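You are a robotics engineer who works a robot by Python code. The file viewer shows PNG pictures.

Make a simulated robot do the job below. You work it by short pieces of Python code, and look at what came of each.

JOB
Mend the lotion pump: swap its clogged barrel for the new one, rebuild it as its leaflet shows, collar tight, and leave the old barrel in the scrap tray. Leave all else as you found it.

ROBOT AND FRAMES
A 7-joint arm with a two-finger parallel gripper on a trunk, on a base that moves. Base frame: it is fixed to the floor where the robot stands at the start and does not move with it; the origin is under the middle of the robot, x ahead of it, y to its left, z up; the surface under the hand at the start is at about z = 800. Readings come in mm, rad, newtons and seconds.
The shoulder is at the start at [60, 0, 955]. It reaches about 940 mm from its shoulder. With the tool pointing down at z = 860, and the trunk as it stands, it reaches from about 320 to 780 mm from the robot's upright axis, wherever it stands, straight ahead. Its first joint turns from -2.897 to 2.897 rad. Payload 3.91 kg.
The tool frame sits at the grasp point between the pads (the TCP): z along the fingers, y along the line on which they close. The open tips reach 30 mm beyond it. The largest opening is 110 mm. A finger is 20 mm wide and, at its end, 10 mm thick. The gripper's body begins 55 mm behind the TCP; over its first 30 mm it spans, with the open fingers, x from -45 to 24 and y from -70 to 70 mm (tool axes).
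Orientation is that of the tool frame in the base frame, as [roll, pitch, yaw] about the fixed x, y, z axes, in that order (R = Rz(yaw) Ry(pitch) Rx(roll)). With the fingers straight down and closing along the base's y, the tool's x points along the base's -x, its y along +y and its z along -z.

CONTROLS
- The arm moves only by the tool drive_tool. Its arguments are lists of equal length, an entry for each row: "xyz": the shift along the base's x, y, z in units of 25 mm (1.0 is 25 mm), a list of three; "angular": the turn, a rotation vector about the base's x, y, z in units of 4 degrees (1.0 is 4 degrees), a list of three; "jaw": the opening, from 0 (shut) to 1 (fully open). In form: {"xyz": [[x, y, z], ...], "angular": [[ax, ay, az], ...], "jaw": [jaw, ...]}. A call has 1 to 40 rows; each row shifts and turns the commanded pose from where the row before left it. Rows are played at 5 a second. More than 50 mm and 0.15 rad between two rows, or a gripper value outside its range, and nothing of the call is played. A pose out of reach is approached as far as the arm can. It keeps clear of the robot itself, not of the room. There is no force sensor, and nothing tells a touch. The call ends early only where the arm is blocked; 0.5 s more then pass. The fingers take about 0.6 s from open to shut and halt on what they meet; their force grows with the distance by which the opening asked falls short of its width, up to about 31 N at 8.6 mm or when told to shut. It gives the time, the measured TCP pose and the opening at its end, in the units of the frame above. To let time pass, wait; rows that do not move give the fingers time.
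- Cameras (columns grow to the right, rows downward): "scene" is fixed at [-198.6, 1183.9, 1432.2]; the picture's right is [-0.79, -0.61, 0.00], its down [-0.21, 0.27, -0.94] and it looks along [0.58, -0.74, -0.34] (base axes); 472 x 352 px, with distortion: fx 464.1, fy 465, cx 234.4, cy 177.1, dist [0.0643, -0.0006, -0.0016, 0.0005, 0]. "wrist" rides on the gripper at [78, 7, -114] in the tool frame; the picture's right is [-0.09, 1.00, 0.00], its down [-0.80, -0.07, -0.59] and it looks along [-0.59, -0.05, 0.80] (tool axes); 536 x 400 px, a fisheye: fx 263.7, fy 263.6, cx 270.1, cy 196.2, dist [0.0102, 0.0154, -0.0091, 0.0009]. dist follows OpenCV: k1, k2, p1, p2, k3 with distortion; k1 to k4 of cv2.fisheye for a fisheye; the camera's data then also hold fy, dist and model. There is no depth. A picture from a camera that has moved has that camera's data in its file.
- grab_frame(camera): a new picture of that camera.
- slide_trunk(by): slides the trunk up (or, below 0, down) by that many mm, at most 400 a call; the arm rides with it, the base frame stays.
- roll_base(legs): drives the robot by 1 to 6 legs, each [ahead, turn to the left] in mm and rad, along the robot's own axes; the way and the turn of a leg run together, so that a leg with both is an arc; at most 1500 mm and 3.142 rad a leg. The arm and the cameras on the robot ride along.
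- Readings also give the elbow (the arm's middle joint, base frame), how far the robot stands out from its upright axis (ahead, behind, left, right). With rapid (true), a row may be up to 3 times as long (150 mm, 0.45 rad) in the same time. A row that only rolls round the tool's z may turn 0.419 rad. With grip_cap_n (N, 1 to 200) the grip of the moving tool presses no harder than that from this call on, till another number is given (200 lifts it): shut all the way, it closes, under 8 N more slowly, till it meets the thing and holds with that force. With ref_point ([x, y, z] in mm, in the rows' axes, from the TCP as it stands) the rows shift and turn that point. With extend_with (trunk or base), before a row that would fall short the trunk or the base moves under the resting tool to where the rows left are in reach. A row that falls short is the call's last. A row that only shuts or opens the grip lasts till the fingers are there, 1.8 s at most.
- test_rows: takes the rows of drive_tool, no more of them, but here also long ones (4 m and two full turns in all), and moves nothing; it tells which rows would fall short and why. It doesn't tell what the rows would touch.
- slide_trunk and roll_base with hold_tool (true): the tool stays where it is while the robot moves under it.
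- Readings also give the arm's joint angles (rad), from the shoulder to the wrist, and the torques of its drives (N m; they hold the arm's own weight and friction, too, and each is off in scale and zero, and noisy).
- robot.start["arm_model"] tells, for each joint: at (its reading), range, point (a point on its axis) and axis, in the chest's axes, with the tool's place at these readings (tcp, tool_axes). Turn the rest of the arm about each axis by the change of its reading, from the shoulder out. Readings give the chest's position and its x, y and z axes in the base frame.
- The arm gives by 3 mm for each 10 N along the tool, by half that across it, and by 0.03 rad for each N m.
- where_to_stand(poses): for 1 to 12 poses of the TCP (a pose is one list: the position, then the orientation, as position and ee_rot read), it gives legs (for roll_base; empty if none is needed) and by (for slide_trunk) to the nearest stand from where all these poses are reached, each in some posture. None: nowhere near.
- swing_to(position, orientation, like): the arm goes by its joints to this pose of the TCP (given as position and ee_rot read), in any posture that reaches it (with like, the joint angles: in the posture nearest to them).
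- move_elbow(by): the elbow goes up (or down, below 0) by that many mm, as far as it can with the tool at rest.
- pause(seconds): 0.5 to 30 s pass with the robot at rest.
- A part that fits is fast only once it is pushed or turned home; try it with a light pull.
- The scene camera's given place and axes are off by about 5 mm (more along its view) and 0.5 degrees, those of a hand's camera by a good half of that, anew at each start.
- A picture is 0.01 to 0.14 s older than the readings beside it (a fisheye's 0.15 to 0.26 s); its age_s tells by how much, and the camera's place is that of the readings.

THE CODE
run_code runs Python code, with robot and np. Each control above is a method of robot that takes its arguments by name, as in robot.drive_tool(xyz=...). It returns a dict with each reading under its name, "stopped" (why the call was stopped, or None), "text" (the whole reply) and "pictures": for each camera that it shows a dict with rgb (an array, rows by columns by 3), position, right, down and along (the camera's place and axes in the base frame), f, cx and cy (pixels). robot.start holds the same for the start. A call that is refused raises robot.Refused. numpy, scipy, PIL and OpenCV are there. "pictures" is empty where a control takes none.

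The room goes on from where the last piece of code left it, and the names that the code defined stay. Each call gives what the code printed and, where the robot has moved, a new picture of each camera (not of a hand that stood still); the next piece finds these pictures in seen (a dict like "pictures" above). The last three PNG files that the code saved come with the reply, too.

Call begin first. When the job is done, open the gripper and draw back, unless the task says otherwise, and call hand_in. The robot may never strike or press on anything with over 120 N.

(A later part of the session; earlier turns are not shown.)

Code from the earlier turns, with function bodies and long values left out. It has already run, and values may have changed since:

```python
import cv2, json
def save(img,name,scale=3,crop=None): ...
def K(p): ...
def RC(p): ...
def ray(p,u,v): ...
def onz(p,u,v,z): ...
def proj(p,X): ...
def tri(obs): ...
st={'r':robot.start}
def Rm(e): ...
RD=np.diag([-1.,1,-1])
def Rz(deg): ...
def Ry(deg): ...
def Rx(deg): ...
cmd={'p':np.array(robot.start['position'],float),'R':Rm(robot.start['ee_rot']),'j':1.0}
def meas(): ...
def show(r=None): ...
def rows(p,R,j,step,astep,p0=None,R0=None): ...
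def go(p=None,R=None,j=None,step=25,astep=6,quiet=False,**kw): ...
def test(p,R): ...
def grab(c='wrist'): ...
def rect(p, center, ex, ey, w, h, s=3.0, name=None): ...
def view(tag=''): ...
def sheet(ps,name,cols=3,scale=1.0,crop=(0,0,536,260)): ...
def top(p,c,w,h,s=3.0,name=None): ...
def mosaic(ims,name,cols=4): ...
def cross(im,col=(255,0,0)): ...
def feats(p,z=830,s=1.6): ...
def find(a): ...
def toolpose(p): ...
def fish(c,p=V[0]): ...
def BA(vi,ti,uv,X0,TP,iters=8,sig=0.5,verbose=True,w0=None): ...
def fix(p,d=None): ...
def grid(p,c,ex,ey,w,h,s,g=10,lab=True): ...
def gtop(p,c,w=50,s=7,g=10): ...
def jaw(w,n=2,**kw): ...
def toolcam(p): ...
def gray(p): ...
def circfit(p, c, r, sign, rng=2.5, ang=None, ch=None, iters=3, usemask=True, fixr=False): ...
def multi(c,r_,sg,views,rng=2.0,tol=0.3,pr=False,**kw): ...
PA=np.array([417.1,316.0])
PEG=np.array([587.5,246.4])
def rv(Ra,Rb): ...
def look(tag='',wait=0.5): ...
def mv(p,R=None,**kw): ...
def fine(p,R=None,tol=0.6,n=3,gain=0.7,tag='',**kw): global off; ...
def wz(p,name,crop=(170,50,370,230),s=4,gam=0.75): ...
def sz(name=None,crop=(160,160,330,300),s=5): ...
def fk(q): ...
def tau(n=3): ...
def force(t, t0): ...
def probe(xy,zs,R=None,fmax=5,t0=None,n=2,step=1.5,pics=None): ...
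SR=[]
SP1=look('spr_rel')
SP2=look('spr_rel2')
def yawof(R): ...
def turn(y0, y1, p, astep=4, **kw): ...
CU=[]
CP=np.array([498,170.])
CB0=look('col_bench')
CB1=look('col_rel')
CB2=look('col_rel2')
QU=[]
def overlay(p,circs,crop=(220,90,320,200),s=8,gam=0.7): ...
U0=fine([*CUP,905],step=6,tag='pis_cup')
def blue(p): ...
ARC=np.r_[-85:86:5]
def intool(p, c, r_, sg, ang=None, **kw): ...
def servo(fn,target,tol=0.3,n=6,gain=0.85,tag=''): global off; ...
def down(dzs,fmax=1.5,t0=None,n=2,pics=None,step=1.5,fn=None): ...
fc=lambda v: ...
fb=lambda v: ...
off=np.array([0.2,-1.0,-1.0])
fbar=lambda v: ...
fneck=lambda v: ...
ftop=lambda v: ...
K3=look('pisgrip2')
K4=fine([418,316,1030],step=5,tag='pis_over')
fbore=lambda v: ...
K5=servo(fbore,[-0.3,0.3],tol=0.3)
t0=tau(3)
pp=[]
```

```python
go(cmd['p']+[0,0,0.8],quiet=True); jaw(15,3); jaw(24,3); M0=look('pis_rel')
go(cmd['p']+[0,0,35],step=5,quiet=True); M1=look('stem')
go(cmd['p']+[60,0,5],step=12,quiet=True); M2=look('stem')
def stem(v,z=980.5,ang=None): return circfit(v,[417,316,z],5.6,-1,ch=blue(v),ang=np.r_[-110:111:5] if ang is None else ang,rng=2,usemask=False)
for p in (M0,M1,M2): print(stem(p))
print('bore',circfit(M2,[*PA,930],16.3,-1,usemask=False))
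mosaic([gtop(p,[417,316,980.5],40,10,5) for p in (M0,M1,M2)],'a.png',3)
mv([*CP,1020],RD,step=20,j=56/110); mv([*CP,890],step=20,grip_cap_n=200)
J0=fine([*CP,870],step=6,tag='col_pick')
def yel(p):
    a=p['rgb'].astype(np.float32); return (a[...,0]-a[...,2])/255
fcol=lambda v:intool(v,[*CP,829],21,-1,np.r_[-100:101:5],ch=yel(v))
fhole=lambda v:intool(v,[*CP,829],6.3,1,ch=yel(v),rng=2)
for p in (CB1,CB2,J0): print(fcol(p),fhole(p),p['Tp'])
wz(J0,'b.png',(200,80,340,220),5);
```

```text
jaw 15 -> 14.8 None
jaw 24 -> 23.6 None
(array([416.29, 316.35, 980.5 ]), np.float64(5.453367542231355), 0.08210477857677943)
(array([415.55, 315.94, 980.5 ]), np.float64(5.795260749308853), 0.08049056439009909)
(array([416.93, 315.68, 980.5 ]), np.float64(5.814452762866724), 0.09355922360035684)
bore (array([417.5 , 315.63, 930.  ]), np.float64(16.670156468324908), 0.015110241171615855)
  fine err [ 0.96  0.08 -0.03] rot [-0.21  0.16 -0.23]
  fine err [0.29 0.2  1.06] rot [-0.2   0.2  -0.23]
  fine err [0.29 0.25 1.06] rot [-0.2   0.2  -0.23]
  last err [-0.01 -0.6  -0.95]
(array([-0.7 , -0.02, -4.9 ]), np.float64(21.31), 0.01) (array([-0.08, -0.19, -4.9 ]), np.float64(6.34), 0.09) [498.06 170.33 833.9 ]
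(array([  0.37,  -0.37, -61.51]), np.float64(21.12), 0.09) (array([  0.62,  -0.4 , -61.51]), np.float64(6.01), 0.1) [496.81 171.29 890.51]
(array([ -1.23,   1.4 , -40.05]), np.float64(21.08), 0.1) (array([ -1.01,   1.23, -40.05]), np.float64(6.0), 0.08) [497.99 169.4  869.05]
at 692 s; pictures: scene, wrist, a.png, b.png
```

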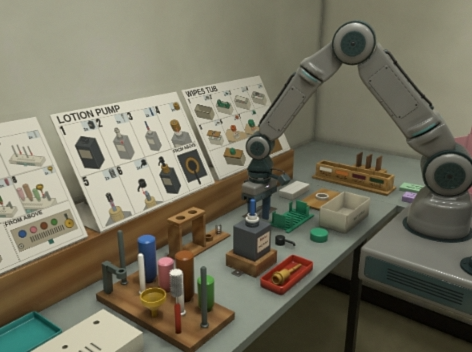

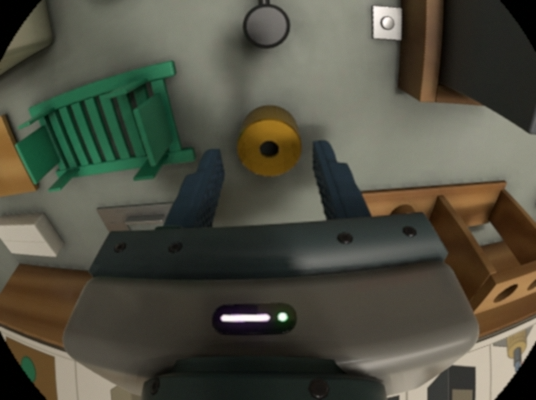

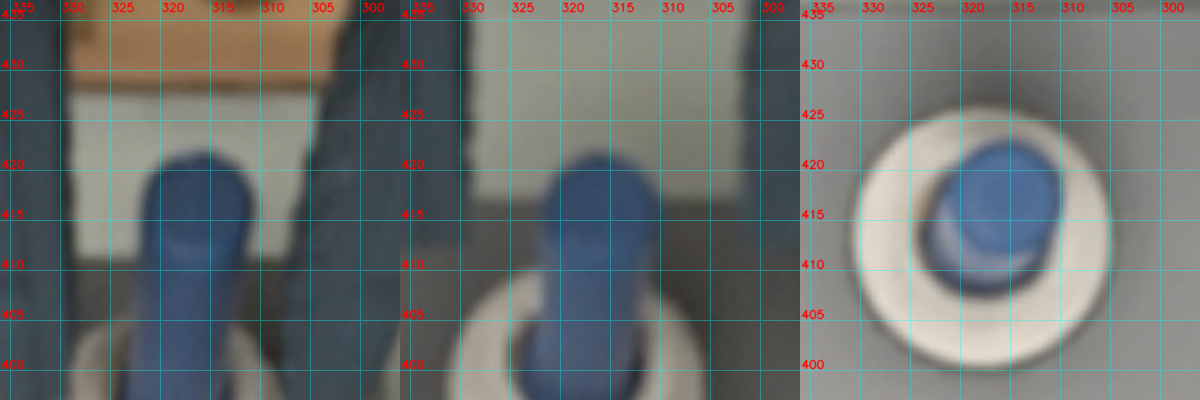

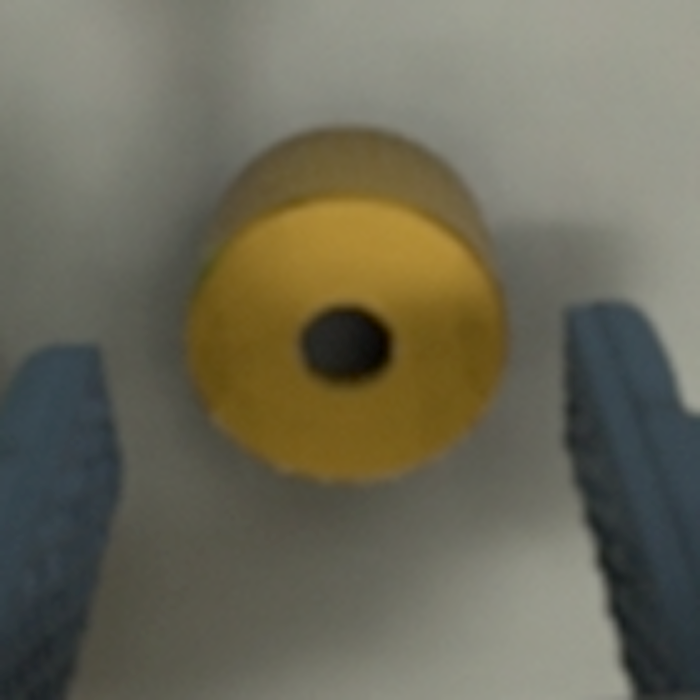

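```python
go(cmd['p']+[-0.8,1.2,-30],step=5,quiet=True); v=look(); go(cmd['p']+[0,0,834.2-v['Tp'][2]],step=2,quiet=True)
J1=servo(fhole,[-0.1,-0.1],tol=0.35,n=5)
t0=tau(2); jaw(46,3); jaw(0,5); J2=look('colgrip2'); print(fhole(J2),force(tau(2),t0))
go(cmd['p']+[0,0,20],step=4,quiet=True); J3=look()
for p in (CB0,CU[-1],J2,J3): print('hole in tool',circfit(toolcam(p),[0,0,5],6.3,1,ch=yel(p),rng=2,usemask=False),circfit(toolcam(p),[0,0,5],21,-1,ch=yel(p),ang=np.r_[110:251:5],usemask=False))
mv([*CP,1060],step=20); mv([*PA,1060],step=15)
J4=fine([417,316,1045],step=5,tag='col_over')
wz(J4,'a.png',(210,80,330,220),6);
```

```text
servo (array([-0.1 ,  0.64, -4.99]), np.float64(6.24), 0.1) e [-0.    0.74] Tp [497.69 169.34 833.99]
  servo (array([ 0.46, -0.24, -4.76]), np.float64(6.3), 0.09) e [ 0.56 -0.14] Tp [496.98 170.66 833.76]
  servo (array([-1.34, -0.15, -4.19]), np.float64(6.28), 0.09) e [-1.24 -0.05] Tp [498.85 170.39 833.19]
  servo (array([ 0.89, -0.52, -6.26]), np.float64(6.35), 0.1) e [ 0.99 -0.42] Tp [497.2  170.52 835.26]
  servo (array([-0.2 ,  0.14, -5.61]), np.float64(6.32), 0.1) e [-0.1   0.24] Tp [497.94 169.5  834.61]
jaw 46 -> 45.8 None
jaw 0 -> 42.3 None
(array([-0.3 ,  0.03, -5.5 ]), np.float64(6.29), 0.09) [-0.02 -0.05  0.14]
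hole in tool (array([0.07, 0.12, 5.  ]), np.float64(6.324639173135281), 0.09962819198641487) (array([0.75, 0.25, 5.  ]), np.float64(21.40811065603844), 0.09820563429447257)
hole in tool (array([0.48, 0.27, 5.  ]), np.float64(6.480413101911289), 0.09573047445224926) (array([0.23, 0.14, 5.  ]), np.float64(20.91435385940376), 0.012294191101477578)
hole in tool (array([0.59, 0.1 , 5.  ]), np.float64(6.274333555752797), 0.0966927588564577) (array([1.52, 0.26, 5.  ]), np.float64(21.492179211124363), 0.10637643398442001)
hole in tool (array([0.46, 0.23, 5.  ]), np.float64(6.586368122342414), 0.0854242343582064) (array([1.25, 0.18, 5.  ]), np.float64(21.12453379498079), 0.0780384445846602)
  fine err [ 0.54 -0.2  -1.29] rot [-0.22  0.26 -0.25]
  fine err [ 1.49  0.53 -0.03] rot [-0.22  0.12 -0.25]
  fine err [-0.58 -0.4  -0.19] rot [-0.26  0.21 -0.26]
at 715 s; pictures: scene, wrist, a.png
```

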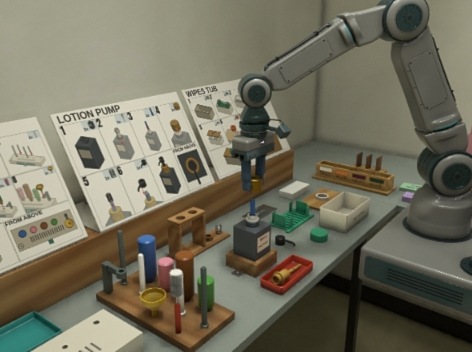

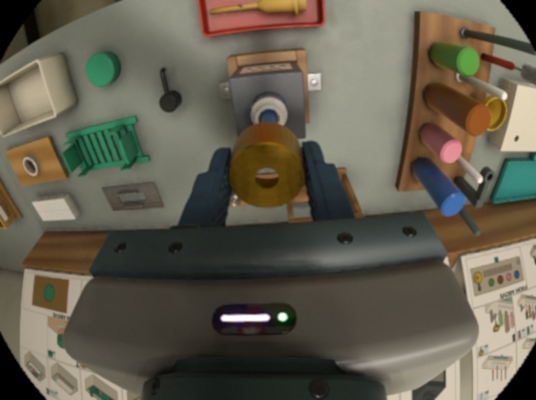

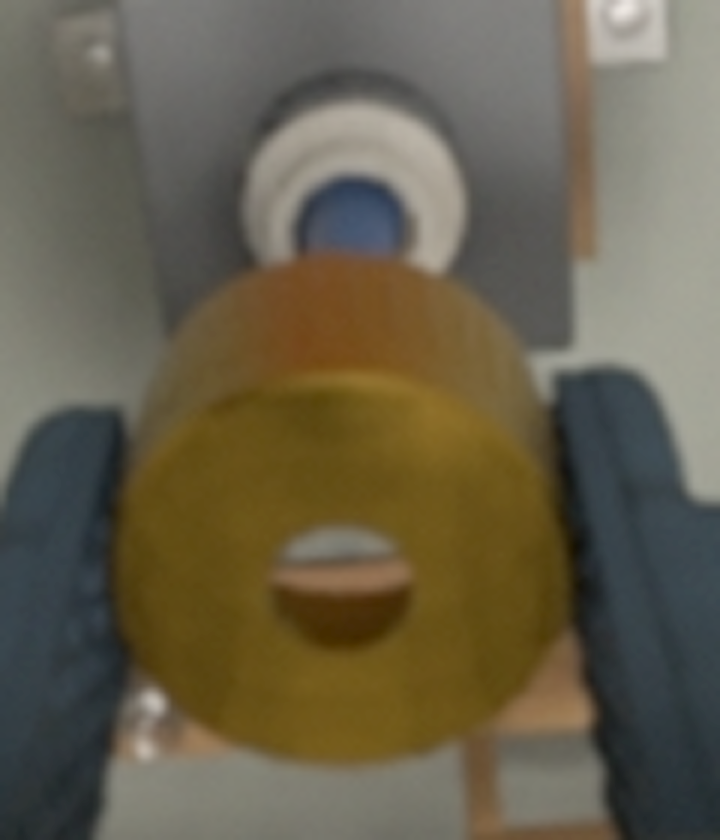

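```python
turn(0,135,[417,316,1045],astep=8); y=135
J5=fine([417,316,1032.6],step=4,tag='col_over135')
def arc(y,half): return np.r_[180+y-half:180+y+half+1:5]
fflange=lambda v:intool(v,[*PA,930],16.6,-1,arc(135,75),rng=2,fixr=True)
fold=lambda v:intool(v,[*PA,930],16.4,-1,arc(135,60),rng=2,fixr=True,ch=yel(v))
print('new',fflange(J5)); 
for p in CU[-3:]: print('old',fold(p),p['Tp'])
print('collar offset in world',cmd['R']@np.array([0.4,0.2,0]))
mosaic([wz(p,None,(210,80,330,220),6) for p in (CU[-1],J5)],'a.png',2)
```

```text
fine err [-1.71 -0.25  0.52] rot [-0.06 -0.1  -0.32]
  fine err [-0.04 -0.35 -0.69] rot [-0.05 -0.08 -0.29]
new (array([   0.43,   -0.29, -101.91]), np.float64(16.6), 0.1)
old (array([  0.29,  -1.35, -72.58]), np.float64(16.4), 0.07) [ 417.26  315.51 1002.58]
old (array([  0.32,  -1.45, -89.46]), np.float64(16.4), 0.09) [ 416.72  316.75 1019.46]
old (array([   0.44,   -1.71, -102.64]), np.float64(16.4), 0.09) [ 417.11  316.71 1032.64]
collar offset in world [ 0.14 -0.42  0.  ]
at 722 s; pictures: scene, wrist, a.png
```

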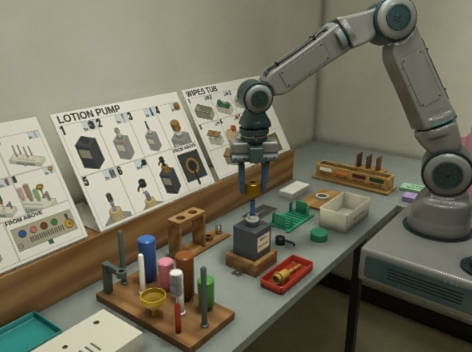

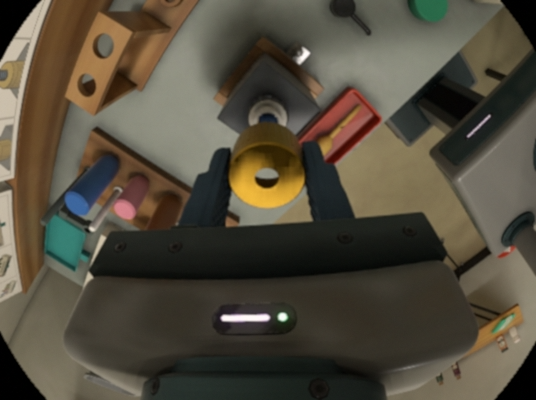

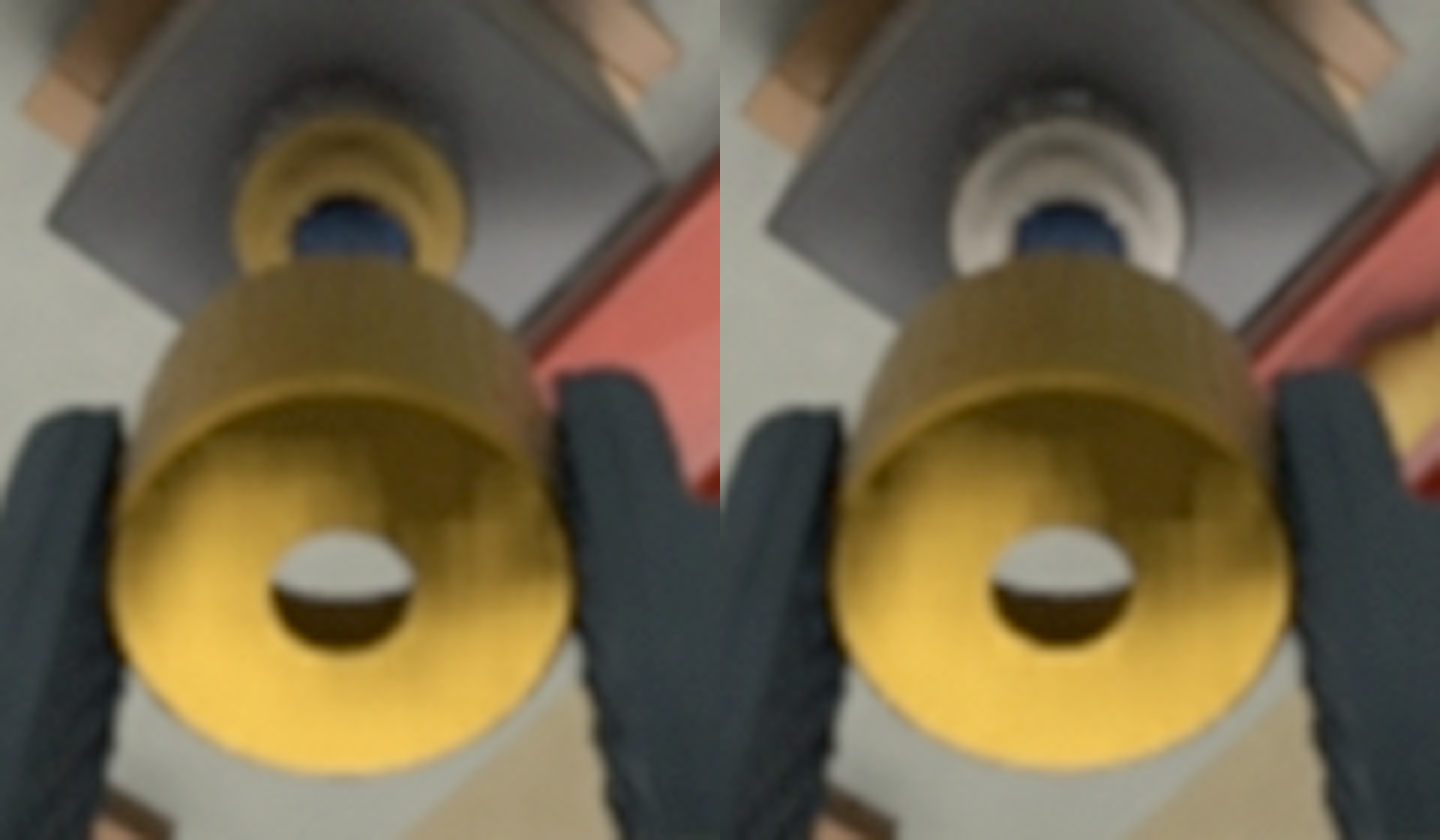

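```python
go(cmd['p']+[0,0.3,-15],step=3,quiet=True); t0=tau(2); pp=[]
v=down([8,7,5,4],fmax=0.8,t0=t0,pics=pp,step=2,fn=fflange)
a=[wz(p,None,(245,155,290,200),12) for p in (CU[4],pp[-2],pp[-1])]
mosaic(a,'a.png',3); print(CU[4]['Tp'])
```

```text
at [ 417.17  316.72 1008.39] F [-0.1  0.1 -0.1] w 42.3 (array([  0.7 ,  -1.85, -78.39]), np.float64(16.6), 0.11)
  at [ 417.    316.58 1002.18] F [-0.1 -0.1  0.3] w 42.3 (array([  0.93,  -1.67, -72.18]), np.float64(16.6), 0.09)
  at [417.57 317.33 996.7 ] F [ 0.3 -0.  -0.3] w 42.3 (array([  0.39,  -1.99, -66.7 ]), np.float64(16.6), 0.11)
  at [416.74 317.35 992.15] F [ 0.2  0.1 -0.3] w 42.3 (array([  1.15,  -1.93, -62.15]), np.float64(16.6), 0.1)
[417.71 315.84 992.82]
at 732 s; pictures: scene, wrist, a.png
```

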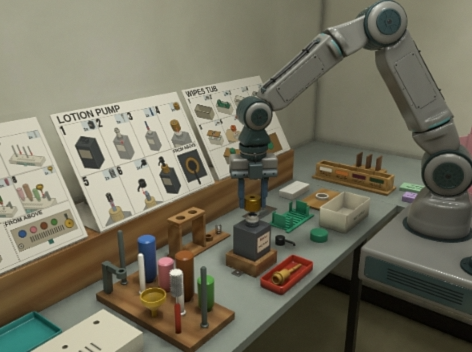

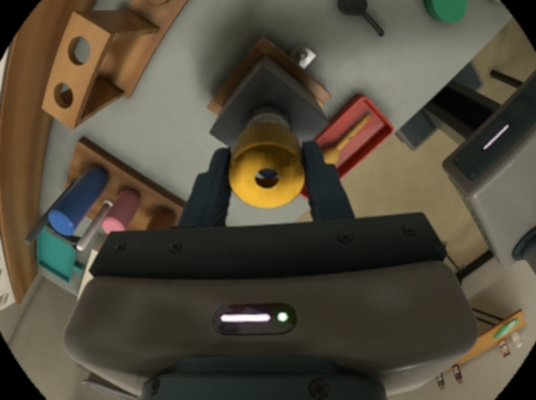

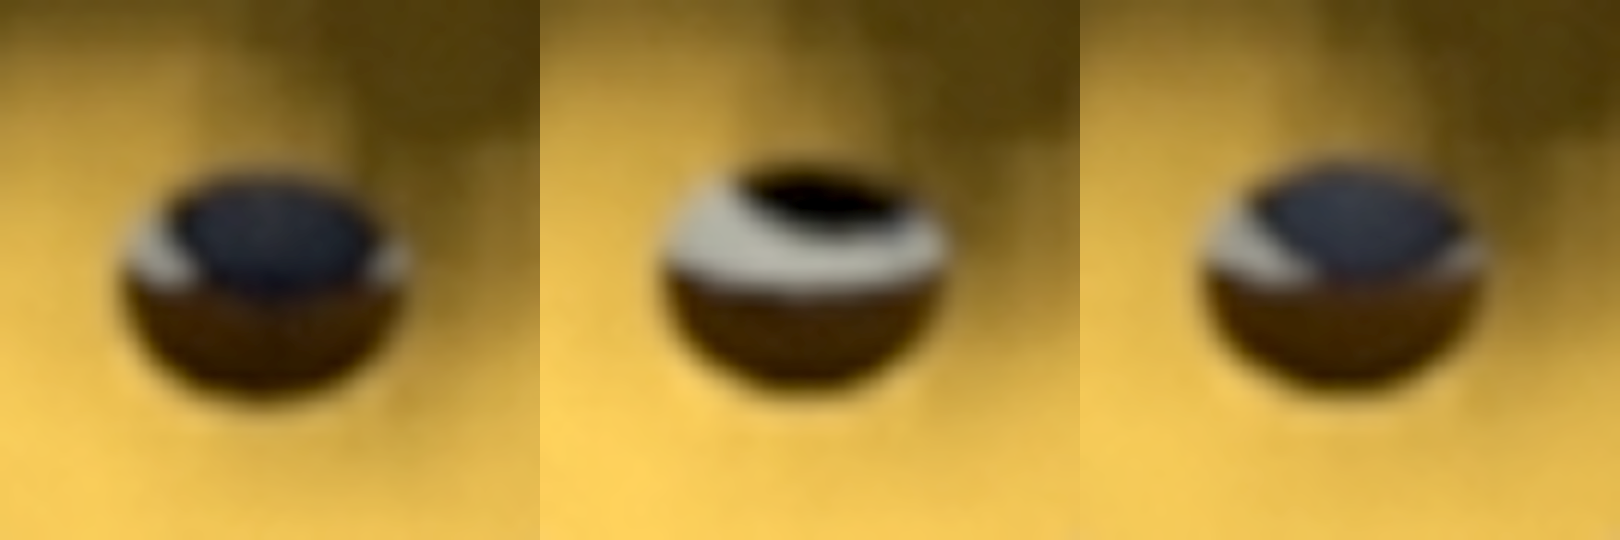

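```python
go(cmd['p']+[-0.1,-1.3,0],quiet=True); v=look(); pp=[v]; print(v['Tp'],fflange(v))
t0=tau(3)
v=down([1.5,1.5,1.5,1.5,2,3],fmax=1.0,t0=t0,pics=pp,step=1)
mosaic([wz(p,None,(245,155,290,200),9) for p in [CU[4]]+pp],'a.png',4)
```

```text
[416.43 316.23 992.65] (array([  1.13,  -0.68, -62.65]), np.float64(16.6), 0.09)
  at [417.25 315.97 991.13] F [ 0.1  0.1 -0.3] w 42.3 
  at [417.43 315.78 989.9 ] F [ 0.1  0.  -0.5] w 42.3 
  at [416.59 314.99 987.57] F [ 0.2  0.1 -0.3] w 42.3 
  at [417.98 315.69 986.68] F [ 0.2  0.1 -0.4] w 42.3 
  at [417.4  315.41 985.16] F [ 0.1  0.  -0.3] w 42.3 
  at [417.07 315.36 980.89] F [ 0.1  0.3 -0.3] w 42.3
at 745 s; pictures: scene, wrist, a.png
```

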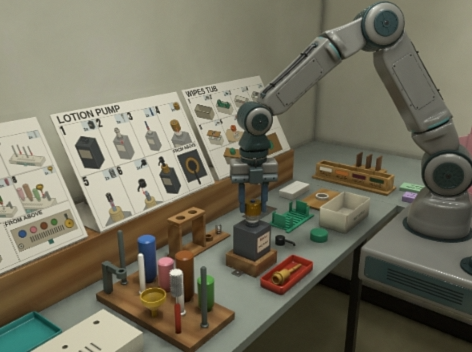

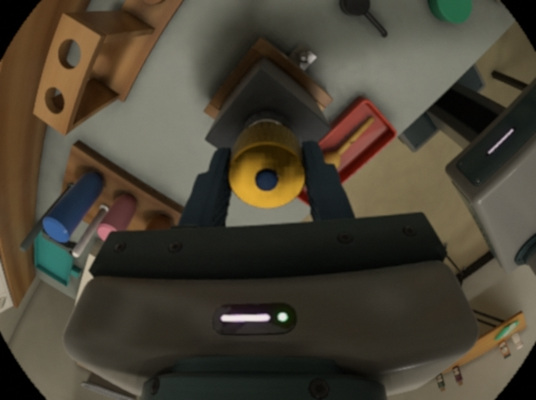

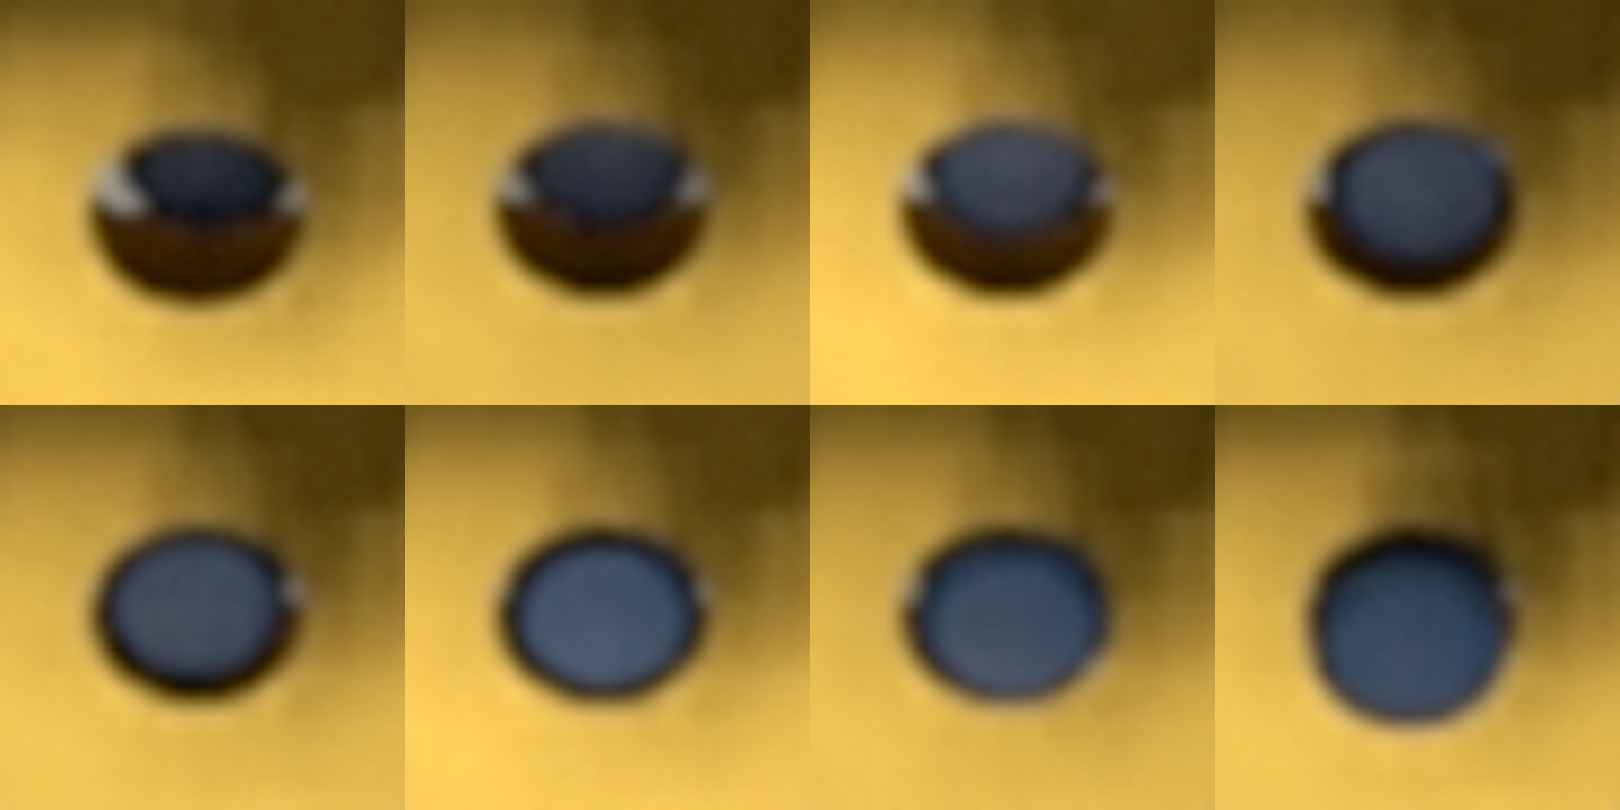

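```python
pp=[]
v=down([6,6,3,3,3,2,1.5,1,1,1,1],fmax=1.8,t0=t0,pics=pp,step=1.5)
wz(v,'a.png',(190,60,350,220),4);
```

```text
at [417.06 315.88 975.11] F [ 0.3  0.2 -0.5] w 42.3 
  at [417.88 315.38 969.48] F [ 0.1  0.1 -0. ] w 42.3 
  at [417.66 316.4  966.6 ] F [ 0.3  0.2 -0.5] w 42.3 
  at [418.12 315.53 963.91] F [ 0.4  0.2 -0.6] w 42.3 
  at [417.25 316.16 960.28] F [ 0.3  0.2 -0.4] w 42.3 
  at [416.55 316.01 959.2 ] F [-0.5  1.6  0.3] w 42.3 
  at [417.06 315.78 956.18] F [ 0.1  0.8 -0.9] w 42.3 
  at [416.38 315.73 956.65] F [ 0.3  2.2 -0.1] w 42.3 
  at [416.7  315.17 955.97] F [-1.   2.  -0.5] w 42.3 
  at [416.58 315.17 955.95] F [-0.7  1.4  1.9] w 42.3
at 761 s; pictures: scene, wrist, a.png
```

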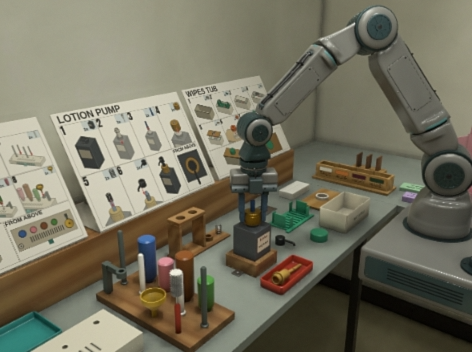

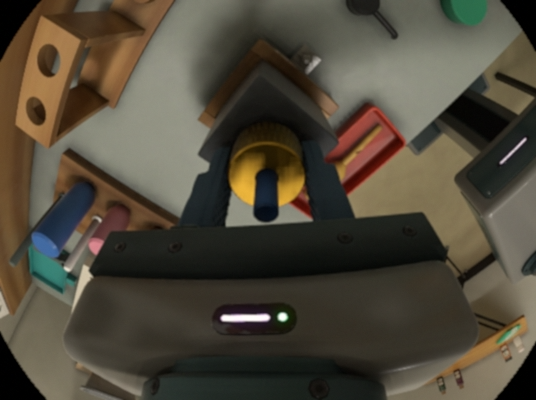

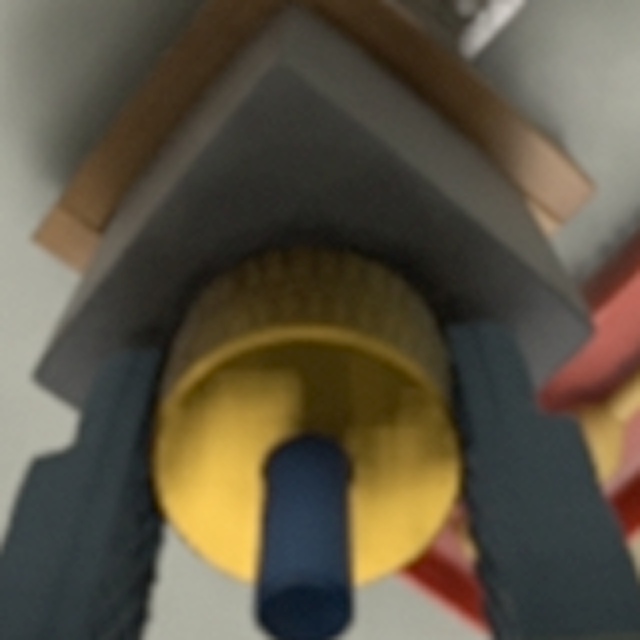

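```python
print(cmd['p'],yawof(cmd['R']),cmd['j'],y); show()
def screw(y1,dz,dxy=(0,0),astep=5):
    global y
    turn(y,y1,cmd['p']+off+np.array([dxy[0],dxy[1],dz]),astep=astep); y=y1
totin=0;pp=[]
dxy=np.array([-0.1,0.3]);dz=-0.5
for y1 in range(105,-106,-30):
    screw(y1,dz,dxy); totin+=30; t=tau(2); v=look('screw',wait=0); pp.append(v); f=force(t,t0)
    print(totin,y,v['Tp'],'F',f.round(1),'t7',round(t[6],2),v['w'],st['r']['joint angles'][6])
    dxy=np.clip(0.08*f[:2],-0.4,0.4); dz=-0.25+np.clip(0.2*(f[2]-2),-0.5,0.8)
    if abs(f).max()>10 or t[6]>0.3: break
mosaic([wz(p,None,(190,60,350,220),2.5) for p in pp],'a.png',4)
```

```text
[414.77 317.43 956.23] 135.0 0.0 135
t 760.9 pos [416.5, 315.7, 956.3] rot [-3.139, -0.002, -0.79] w 42.3 stop None
  q [-0.326, 0.501, 0.508, 1.897, -0.328, 0.822, -1.344] tau [0.69, -11.44, 1.02, -4.91, -0.17, 0.11, -0.02]
30 105 [417.1  316.28 955.57] F [-0.7  0.2  3. ] t7 0.02 42.3 -0.895
60 75 [417.27 315.88 954.33] F [-0.4  0.7  3.3] t7 0.02 42.3 -0.447
90 45 [417.37 316.16 954.59] F [1.  1.9 2.8] t7 0.02 42.3 0.01
120 15 [417.74 314.5  954.33] F [-0.4  1.3  1.6] t7 -0.0 42.3 0.468
150 -15 [417.85 314.92 954.62] F [0.6 0.2 1.1] t7 0.02 42.3 0.932
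180 -45 [417.96 314.93 953.21] F [-0.4  1.6  1.3] t7 -0.0 42.3 1.382
210 -75 [417.86 314.94 953.33] F [-2.2  0.8  2.5] t7 0.01 42.3 1.838
240 -105 [417.27 314.77 953.34] F [-2.4  1.3  2.6] t7 0.02 42.3 2.295
at 781 s; pictures: scene, wrist, a.png
```

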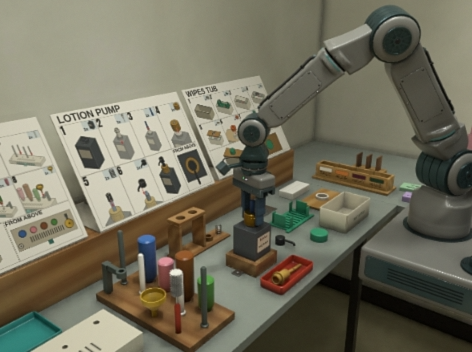

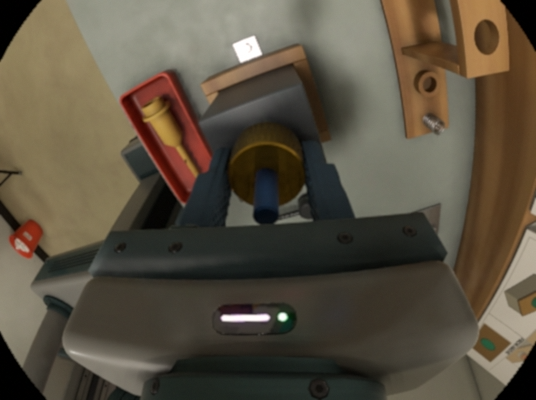

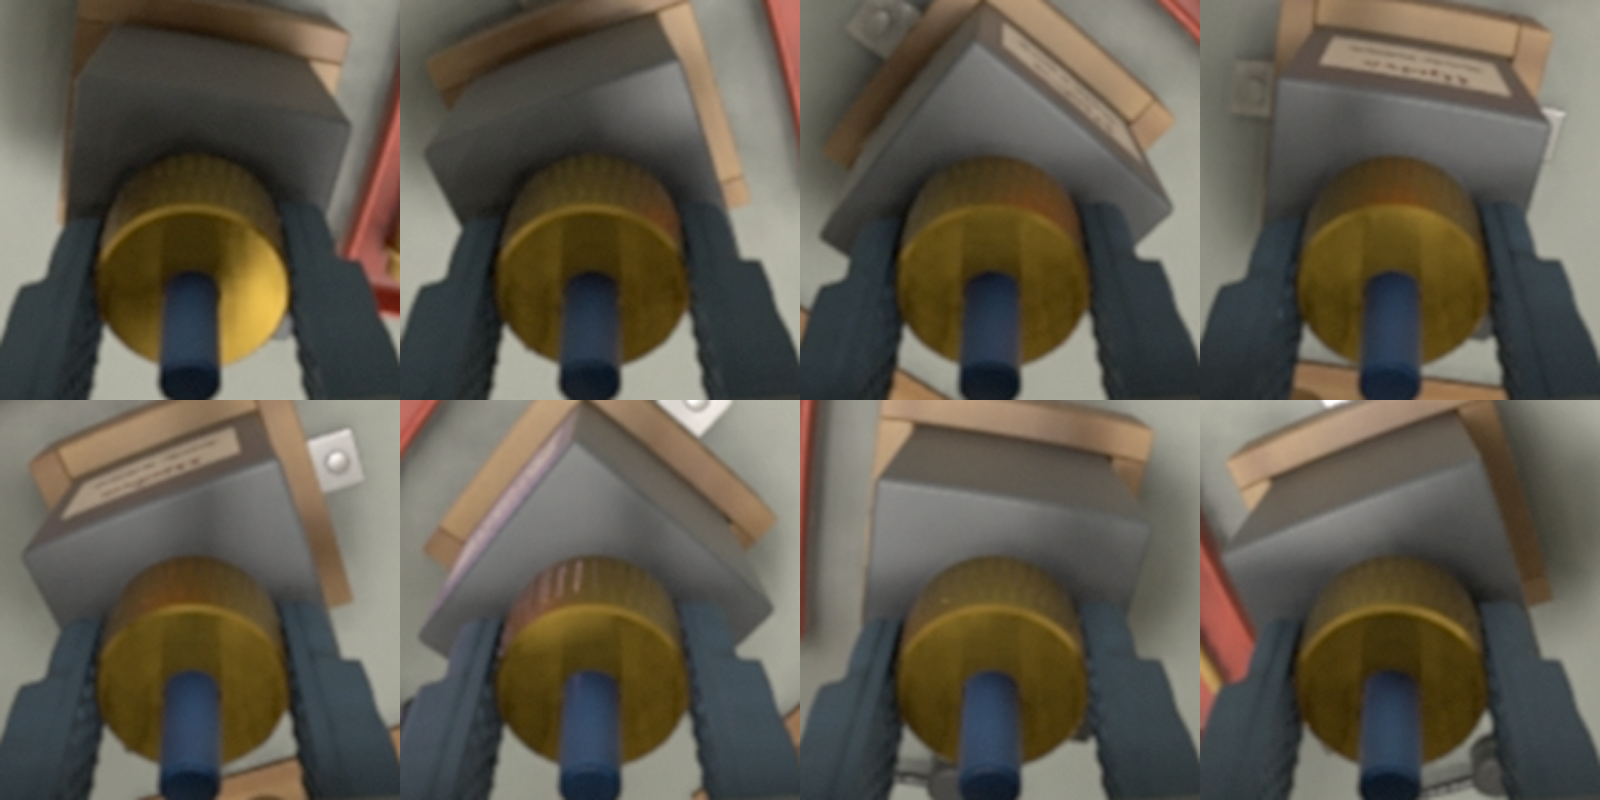

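```python
go(cmd['p']+[0,0,2.2],step=1,quiet=True); print('pull',force(tau(2),t0),look(wait=0)['Tp'])
go(cmd['p']+[0,0,-1.4],step=1,quiet=True)
def regrip(y1,z):
    global y,t0,off
    jaw(58,4)
    turn(y,y1,cmd['p']+off,astep=12); y=y1
    v=look(); off=v['Tp']-cmd['p']
    v=fine([417.2,315.7,z],tag='colre',tol=0.7); t0=tau(3)
    jaw(46,3); jaw(0,5); print('grip',force(tau(2),t0)); return v
regrip(180,953)
pp=[];dxy=np.zeros(2);dz=-0.4
for y1 in range(150,-91,-30):
    screw(y1,dz,dxy); totin+=30; t=tau(2); v=look('screw',wait=0); pp.append(v); f=force(t,t0)
    print(totin,y,v['Tp'],'F',f.round(1),'t7',round(t[6],2),v['w'],st['r']['joint angles'][6])
    dxy=np.clip(0.08*f[:2],-0.4,0.4); dz=-0.25+np.clip(0.2*(f[2]-1),-0.5,0.8)
    if abs(f).max()>10 or t[6]>0.3: break
mosaic([wz(p,None,(190,60,350,220),2.5) for p in pp[::2]],'a.png',5)
```

```text
pull [-2.03  0.93 -1.64] [417.28 314.85 953.35]
jaw 58 -> 58.4 None
  fine err [ 0.2  -0.77  0.6 ] rot [-0.2  -0.04 -0.08]
  fine err [ 0.34 -0.42  0.3 ] rot [-0.2  -0.04 -0.08]
jaw 46 -> 46.0 None
jaw 0 -> 41.6 None
grip [-0.17 -0.6  -0.16]
270 150 [417.27 315.26 952.05] F [ 0.7 -1.5 -0.4] t7 0.04 41.6 -1.578
300 120 [416.89 315.81 952.04] F [-0.6 -0.2 -0.2] t7 -0.04 41.6 -1.127
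330 90 [416.64 316.36 951.79] F [ 0.7 -1.7  1. ] t7 0.03 41.6 -0.668
360 60 [416.58 316.56 952.05] F [ 0.3 -1.  -0.5] t7 0.0 41.6 -0.211
390 30 [416.26 315.22 951.23] F [ 0.4 -1.1  0.9] t7 0.01 41.6 0.241
420 0 [416.03 316.29 951.23] F [ 1.3  0.8 -0.9] t7 0.06 41.6 0.702
450 -30 [416.38 315.61 950.36] F [0.5 2.1 0.8] t7 0.04 41.6 1.157
480 -60 [416.76 315.59 949.78] F [-1.   1.2  0.2] t7 0.02 41.6 1.614
510 -90 [417.22 315.28 948.79] F [0.6 3.  0.5] t7 0.0 41.6 2.056
at 820 s; pictures: scene, wrist, a.png
```

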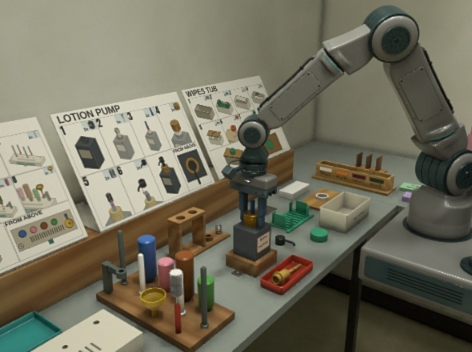

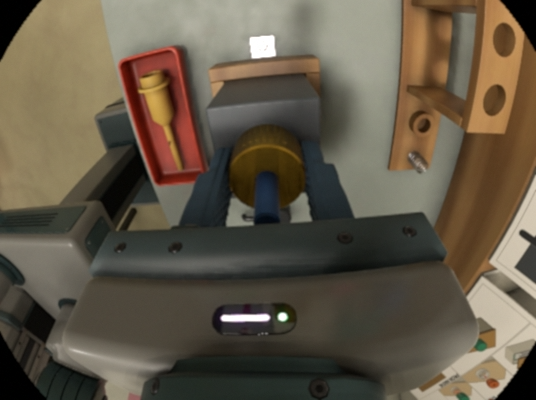

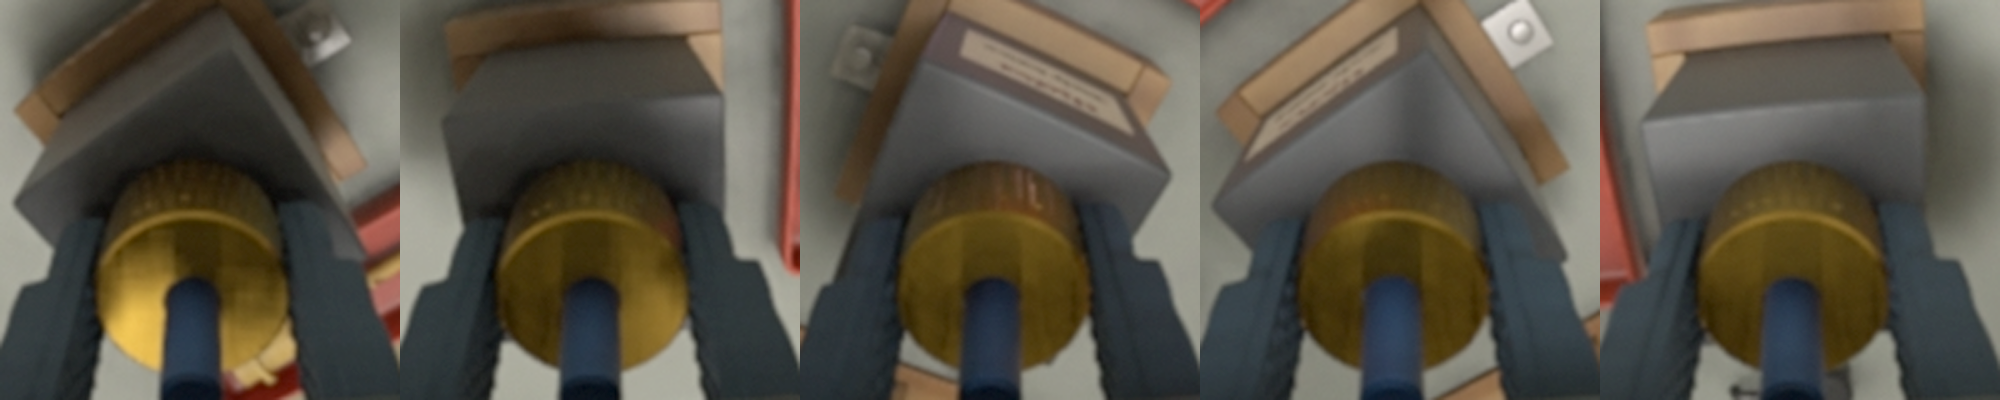

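```python
regrip(180,950.3)
pp=[];dxy=np.zeros(2);bias=-0.15;stp=30
while y>-112:
    stp=30 if totin<690 else (10 if stp>=10 else stp)
    stp=min(stp,y+112)
    screw(y-stp,-0.25*stp/30+bias,dxy,astep=4 if stp>10 else 2); totin+=stp; t=tau(2); v=look('screw',wait=0); pp.append(v); f=force(t,t0)
    print(totin,y,round(yawof(v['TR']),2),v['Tp'],'F',f.round(1),'t7',round(t[6],2),v['w'],st['r']['joint angles'][6])
    dxy=np.clip(0.06*f[:2],-0.3,0.3); bias=np.clip(0.15*(f[2]-0.5),-0.3,0.6)
    if t[6]>0.12: stp=4
    if abs(f).max()>10 or t[6]>0.38: break
mosaic([wz(p,None,(190,60,350,220),2.5) for p in pp[-5:]],'a.png',5)
```

```text
jaw 58 -> 57.8 None
  fine err [ 0.1   0.84 -0.3 ] rot [-0.12 -0.03 -0.23]
  fine err [-0.24 -1.11 -0.9 ] rot [-0.15 -0.04 -0.24]
  fine err [0.21 0.37 0.76] rot [-0.14 -0.06 -0.25]
jaw 46 -> 45.7 None
jaw 0 -> 41.6 None
grip [-0.04 -0.78  0.53]
540 150 150.17 [417.44 316.31 950.6 ] F [-0.8 -0.5 -4.6] t7 -0.02 41.6 -1.583
570 120 120.18 [417.86 315.62 949.99] F [-1.4 -0.6 -2.6] t7 0.0 41.6 -1.133
600 90 90.01 [417.51 315.77 949.83] F [-1.3 -0.2 -2.4] t7 -0.0 41.6 -0.674
630 60 60.02 [417.19 315.49 949.48] F [-1.2  0.3  1.5] t7 -0.02 41.6 -0.216
660 30 29.98 [416.83 315.85 949.42] F [-1.3  0.5  1.5] t7 0.02 41.6 0.243
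690 0 -0.03 [416.14 316.21 949.56] F [-2.6  3.  -0.4] t7 0.02 41.6 0.7
700 -10 -9.89 [416.04 316.85 949.4 ] F [-2.4  3.  -0.7] t7 0.11 41.6 0.852
710 -20 -19.67 [415.98 316.07 949.  ] F [-2.8  2.9 -0.5] t7 0.18 41.6 1.002
714 -24 -23.54 [416.27 316.59 949.12] F [-3.   3.2  0.9] t7 0.24 41.6 1.063
718 -28 -27.39 [416.03 316.74 948.71] F [-1.9  1.5 -1.1] t7 0.23 41.6 1.124
722 -32 -31.41 [416.27 316.52 949.41] F [-1.4  1.1 -1. ] t7 0.24 41.6 1.185
726 -36 -34.86 [416.51 316.03 948.81] F [-1.   0.5  0.9] t7 0.58 41.7 1.237
at 864 s; pictures: scene, wrist, a.png
```

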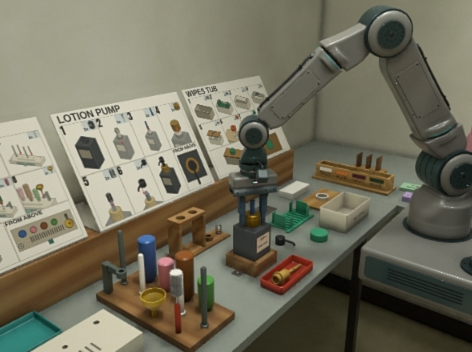

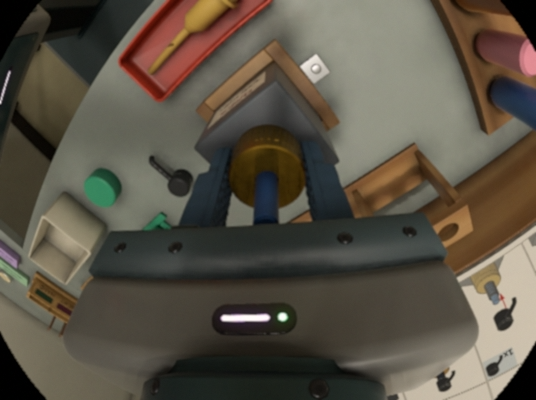

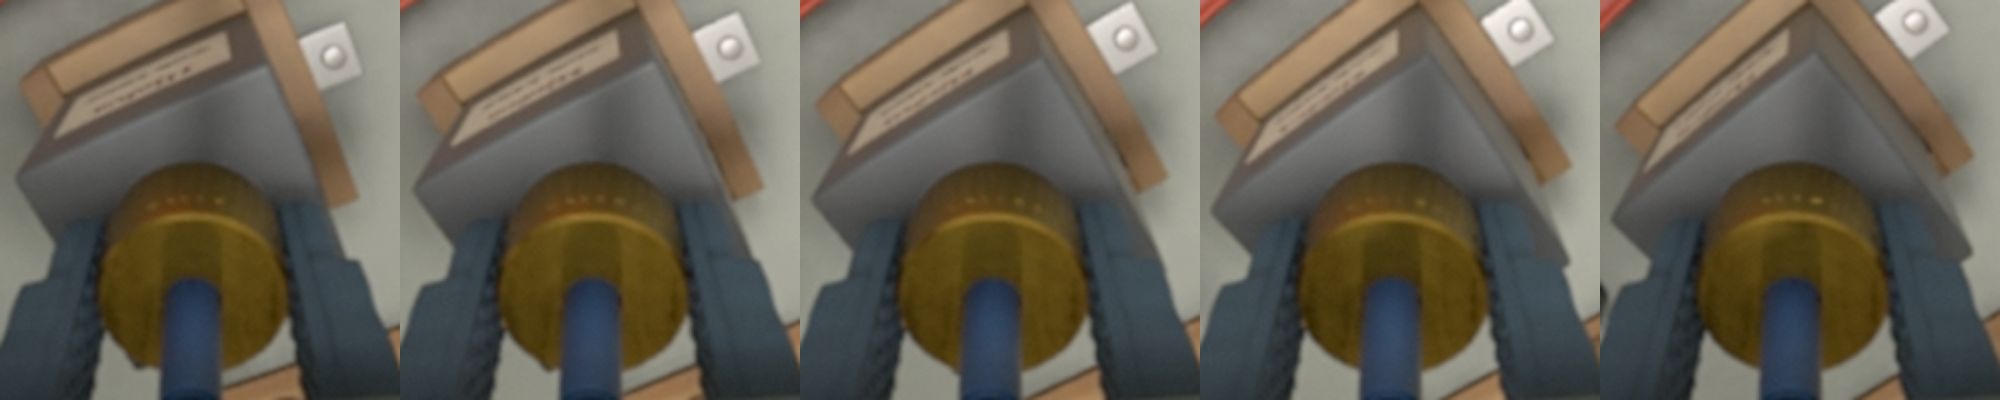

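```python
screw(y-1.2,0,astep=1); t=tau(3); v=look(wait=0); print(y,round(yawof(v['TR']),2),force(t,t0),'t7',t[6],v['w'])
screw(y+2.0,0,astep=1); t=tau(2); v=look(wait=0); print(y,round(yawof(v['TR']),2),force(t,t0),'t7',t[6],v['w'])
jaw(46,3); jaw(58,3)
go(cmd['p']+[0,0,75],step=8,quiet=True)
turn(y,0,cmd['p']+off,astep=8); y=0
v=look(); off=v['Tp']-cmd['p']
Y0=fine([*PA,1030],tag='col_done')
go(cmd['p']+[60,0,0],step=12,quiet=True); Y1=look('col_done')
fh=lambda v:circfit(v,[*PA,943],21,-1,ch=yel(v),ang=np.r_[-100:101:5],usemask=False)
for p in (Y0,Y1): print('stem',stem(p),'collar',fh(p))
mosaic([wz(p,None,(210,60,330,200),5) for p in (SR[-1],Y0)],'a.png',2)
```

```text
-37.2 -35.93 [-0.35 -0.31 -0.84] t7 0.5933333333333333 41.7
-35.2 -35.72 [0.64 1.18 1.21] t7 -0.095 41.7
jaw 46 -> 45.5 None
jaw 58 -> 57.3 None
  fine err [-0.06 -0.19 -0.96] rot [ 0.07  0.26 -0.04]
stem (array([415.84, 316.06, 980.5 ]), np.float64(5.9039481348595215), 0.0857918093505737) collar (array([416.74, 315.93, 943.  ]), np.float64(21.420910366762772), 0.08947190508151666)
stem (array([417.37, 316.25, 980.5 ]), np.float64(5.893782090561427), 0.016806498140018514) collar (array([417.66, 316.06, 943.  ]), np.float64(20.98410623057421), 0.01618949585717691)
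at 877 s; pictures: scene, wrist, a.png
```

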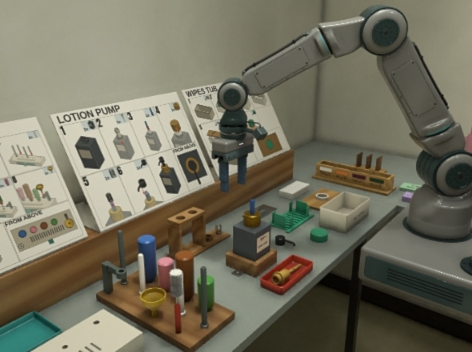

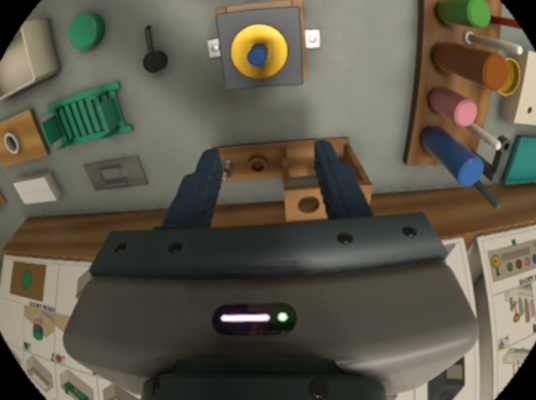

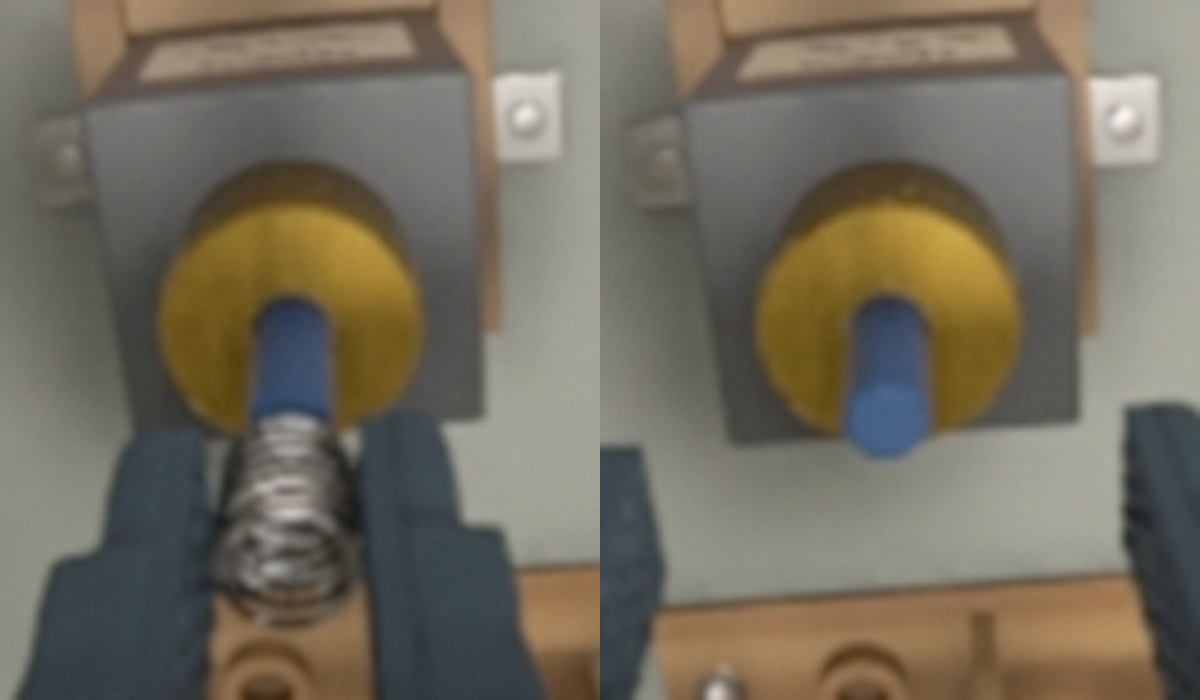

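```python
def ortho_rel(p,c,z,w,s=8):
    # ortho patch on plane z, centred at TCP-relative offset c (world axes)
    im=top(p,[p['Tp'][0]+c[0],p['Tp'][1]+c[1],z],w[0],w[1],s).astype(np.float32).mean(2)
    im=cv2.GaussianBlur(im,(0,0),2); return im-cv2.GaussianBlur(im,(0,0),16)
def shift(p,ref,c,z,w,m=4,s=8):
    # how far the thing seen in ref at TCP+c has moved relative to the TCP in p
    T_=ortho_rel(ref,c,z,w,s); I=ortho_rel(p,c,z,(w[0]+2*m,w[1]+2*m),s)
    r=cv2.matchTemplate(I,T_,cv2.TM_CCOEFF_NORMED); _,mx,_,loc=cv2.minMaxLoc(r)
    return np.array([-(loc[1]/s-m),-(loc[0]/s-m),0.]),round(mx,2)
mv([520,246,1030],RD,step=20,j=28/110); mv([*PEG,950],step=20); mv([*PEG,900],step=12)
W1=fine([*SP2['Tp']],step=6,tag='spr_pick',tol=0.7)
print(shift(W1,SP2,[0,0],831,(20,20)),SP2['Tp'],W1['Tp'])
go(cmd['p']+[0,0,SP1['Tp'][2]+0.3-W1['Tp'][2]],step=4,quiet=True)
fs=lambda v:(lambda a:(a[0],a[1],0))(shift(v,SP1,[-3,0],831+v['Tp'][2]*0,(18,24)))
W2=look(); print(fs(W2),W2['Tp'],SP1['Tp'])
mosaic([wz(p,None,(220,100,320,200),6) for p in (SP1,W2)],'a.png',2)
```

```text
fine err [ 0.07  0.86 -0.79] rot [ 0.03  0.24 -0.01]
  fine err [-0.44  0.04 -0.26] rot [ 0.08  0.22 -0.01]
(array([-0.  , -0.25,  0.  ]), 0.53) [586.86 246.01 880.81] [586.42 246.05 880.54]
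(array([ 0.88, -0.88,  0.  ]), 0.52, 0) [586.5  245.28 842.93] [587.16 245.41 842.19]
at 887 s; pictures: scene, wrist, a.png
```

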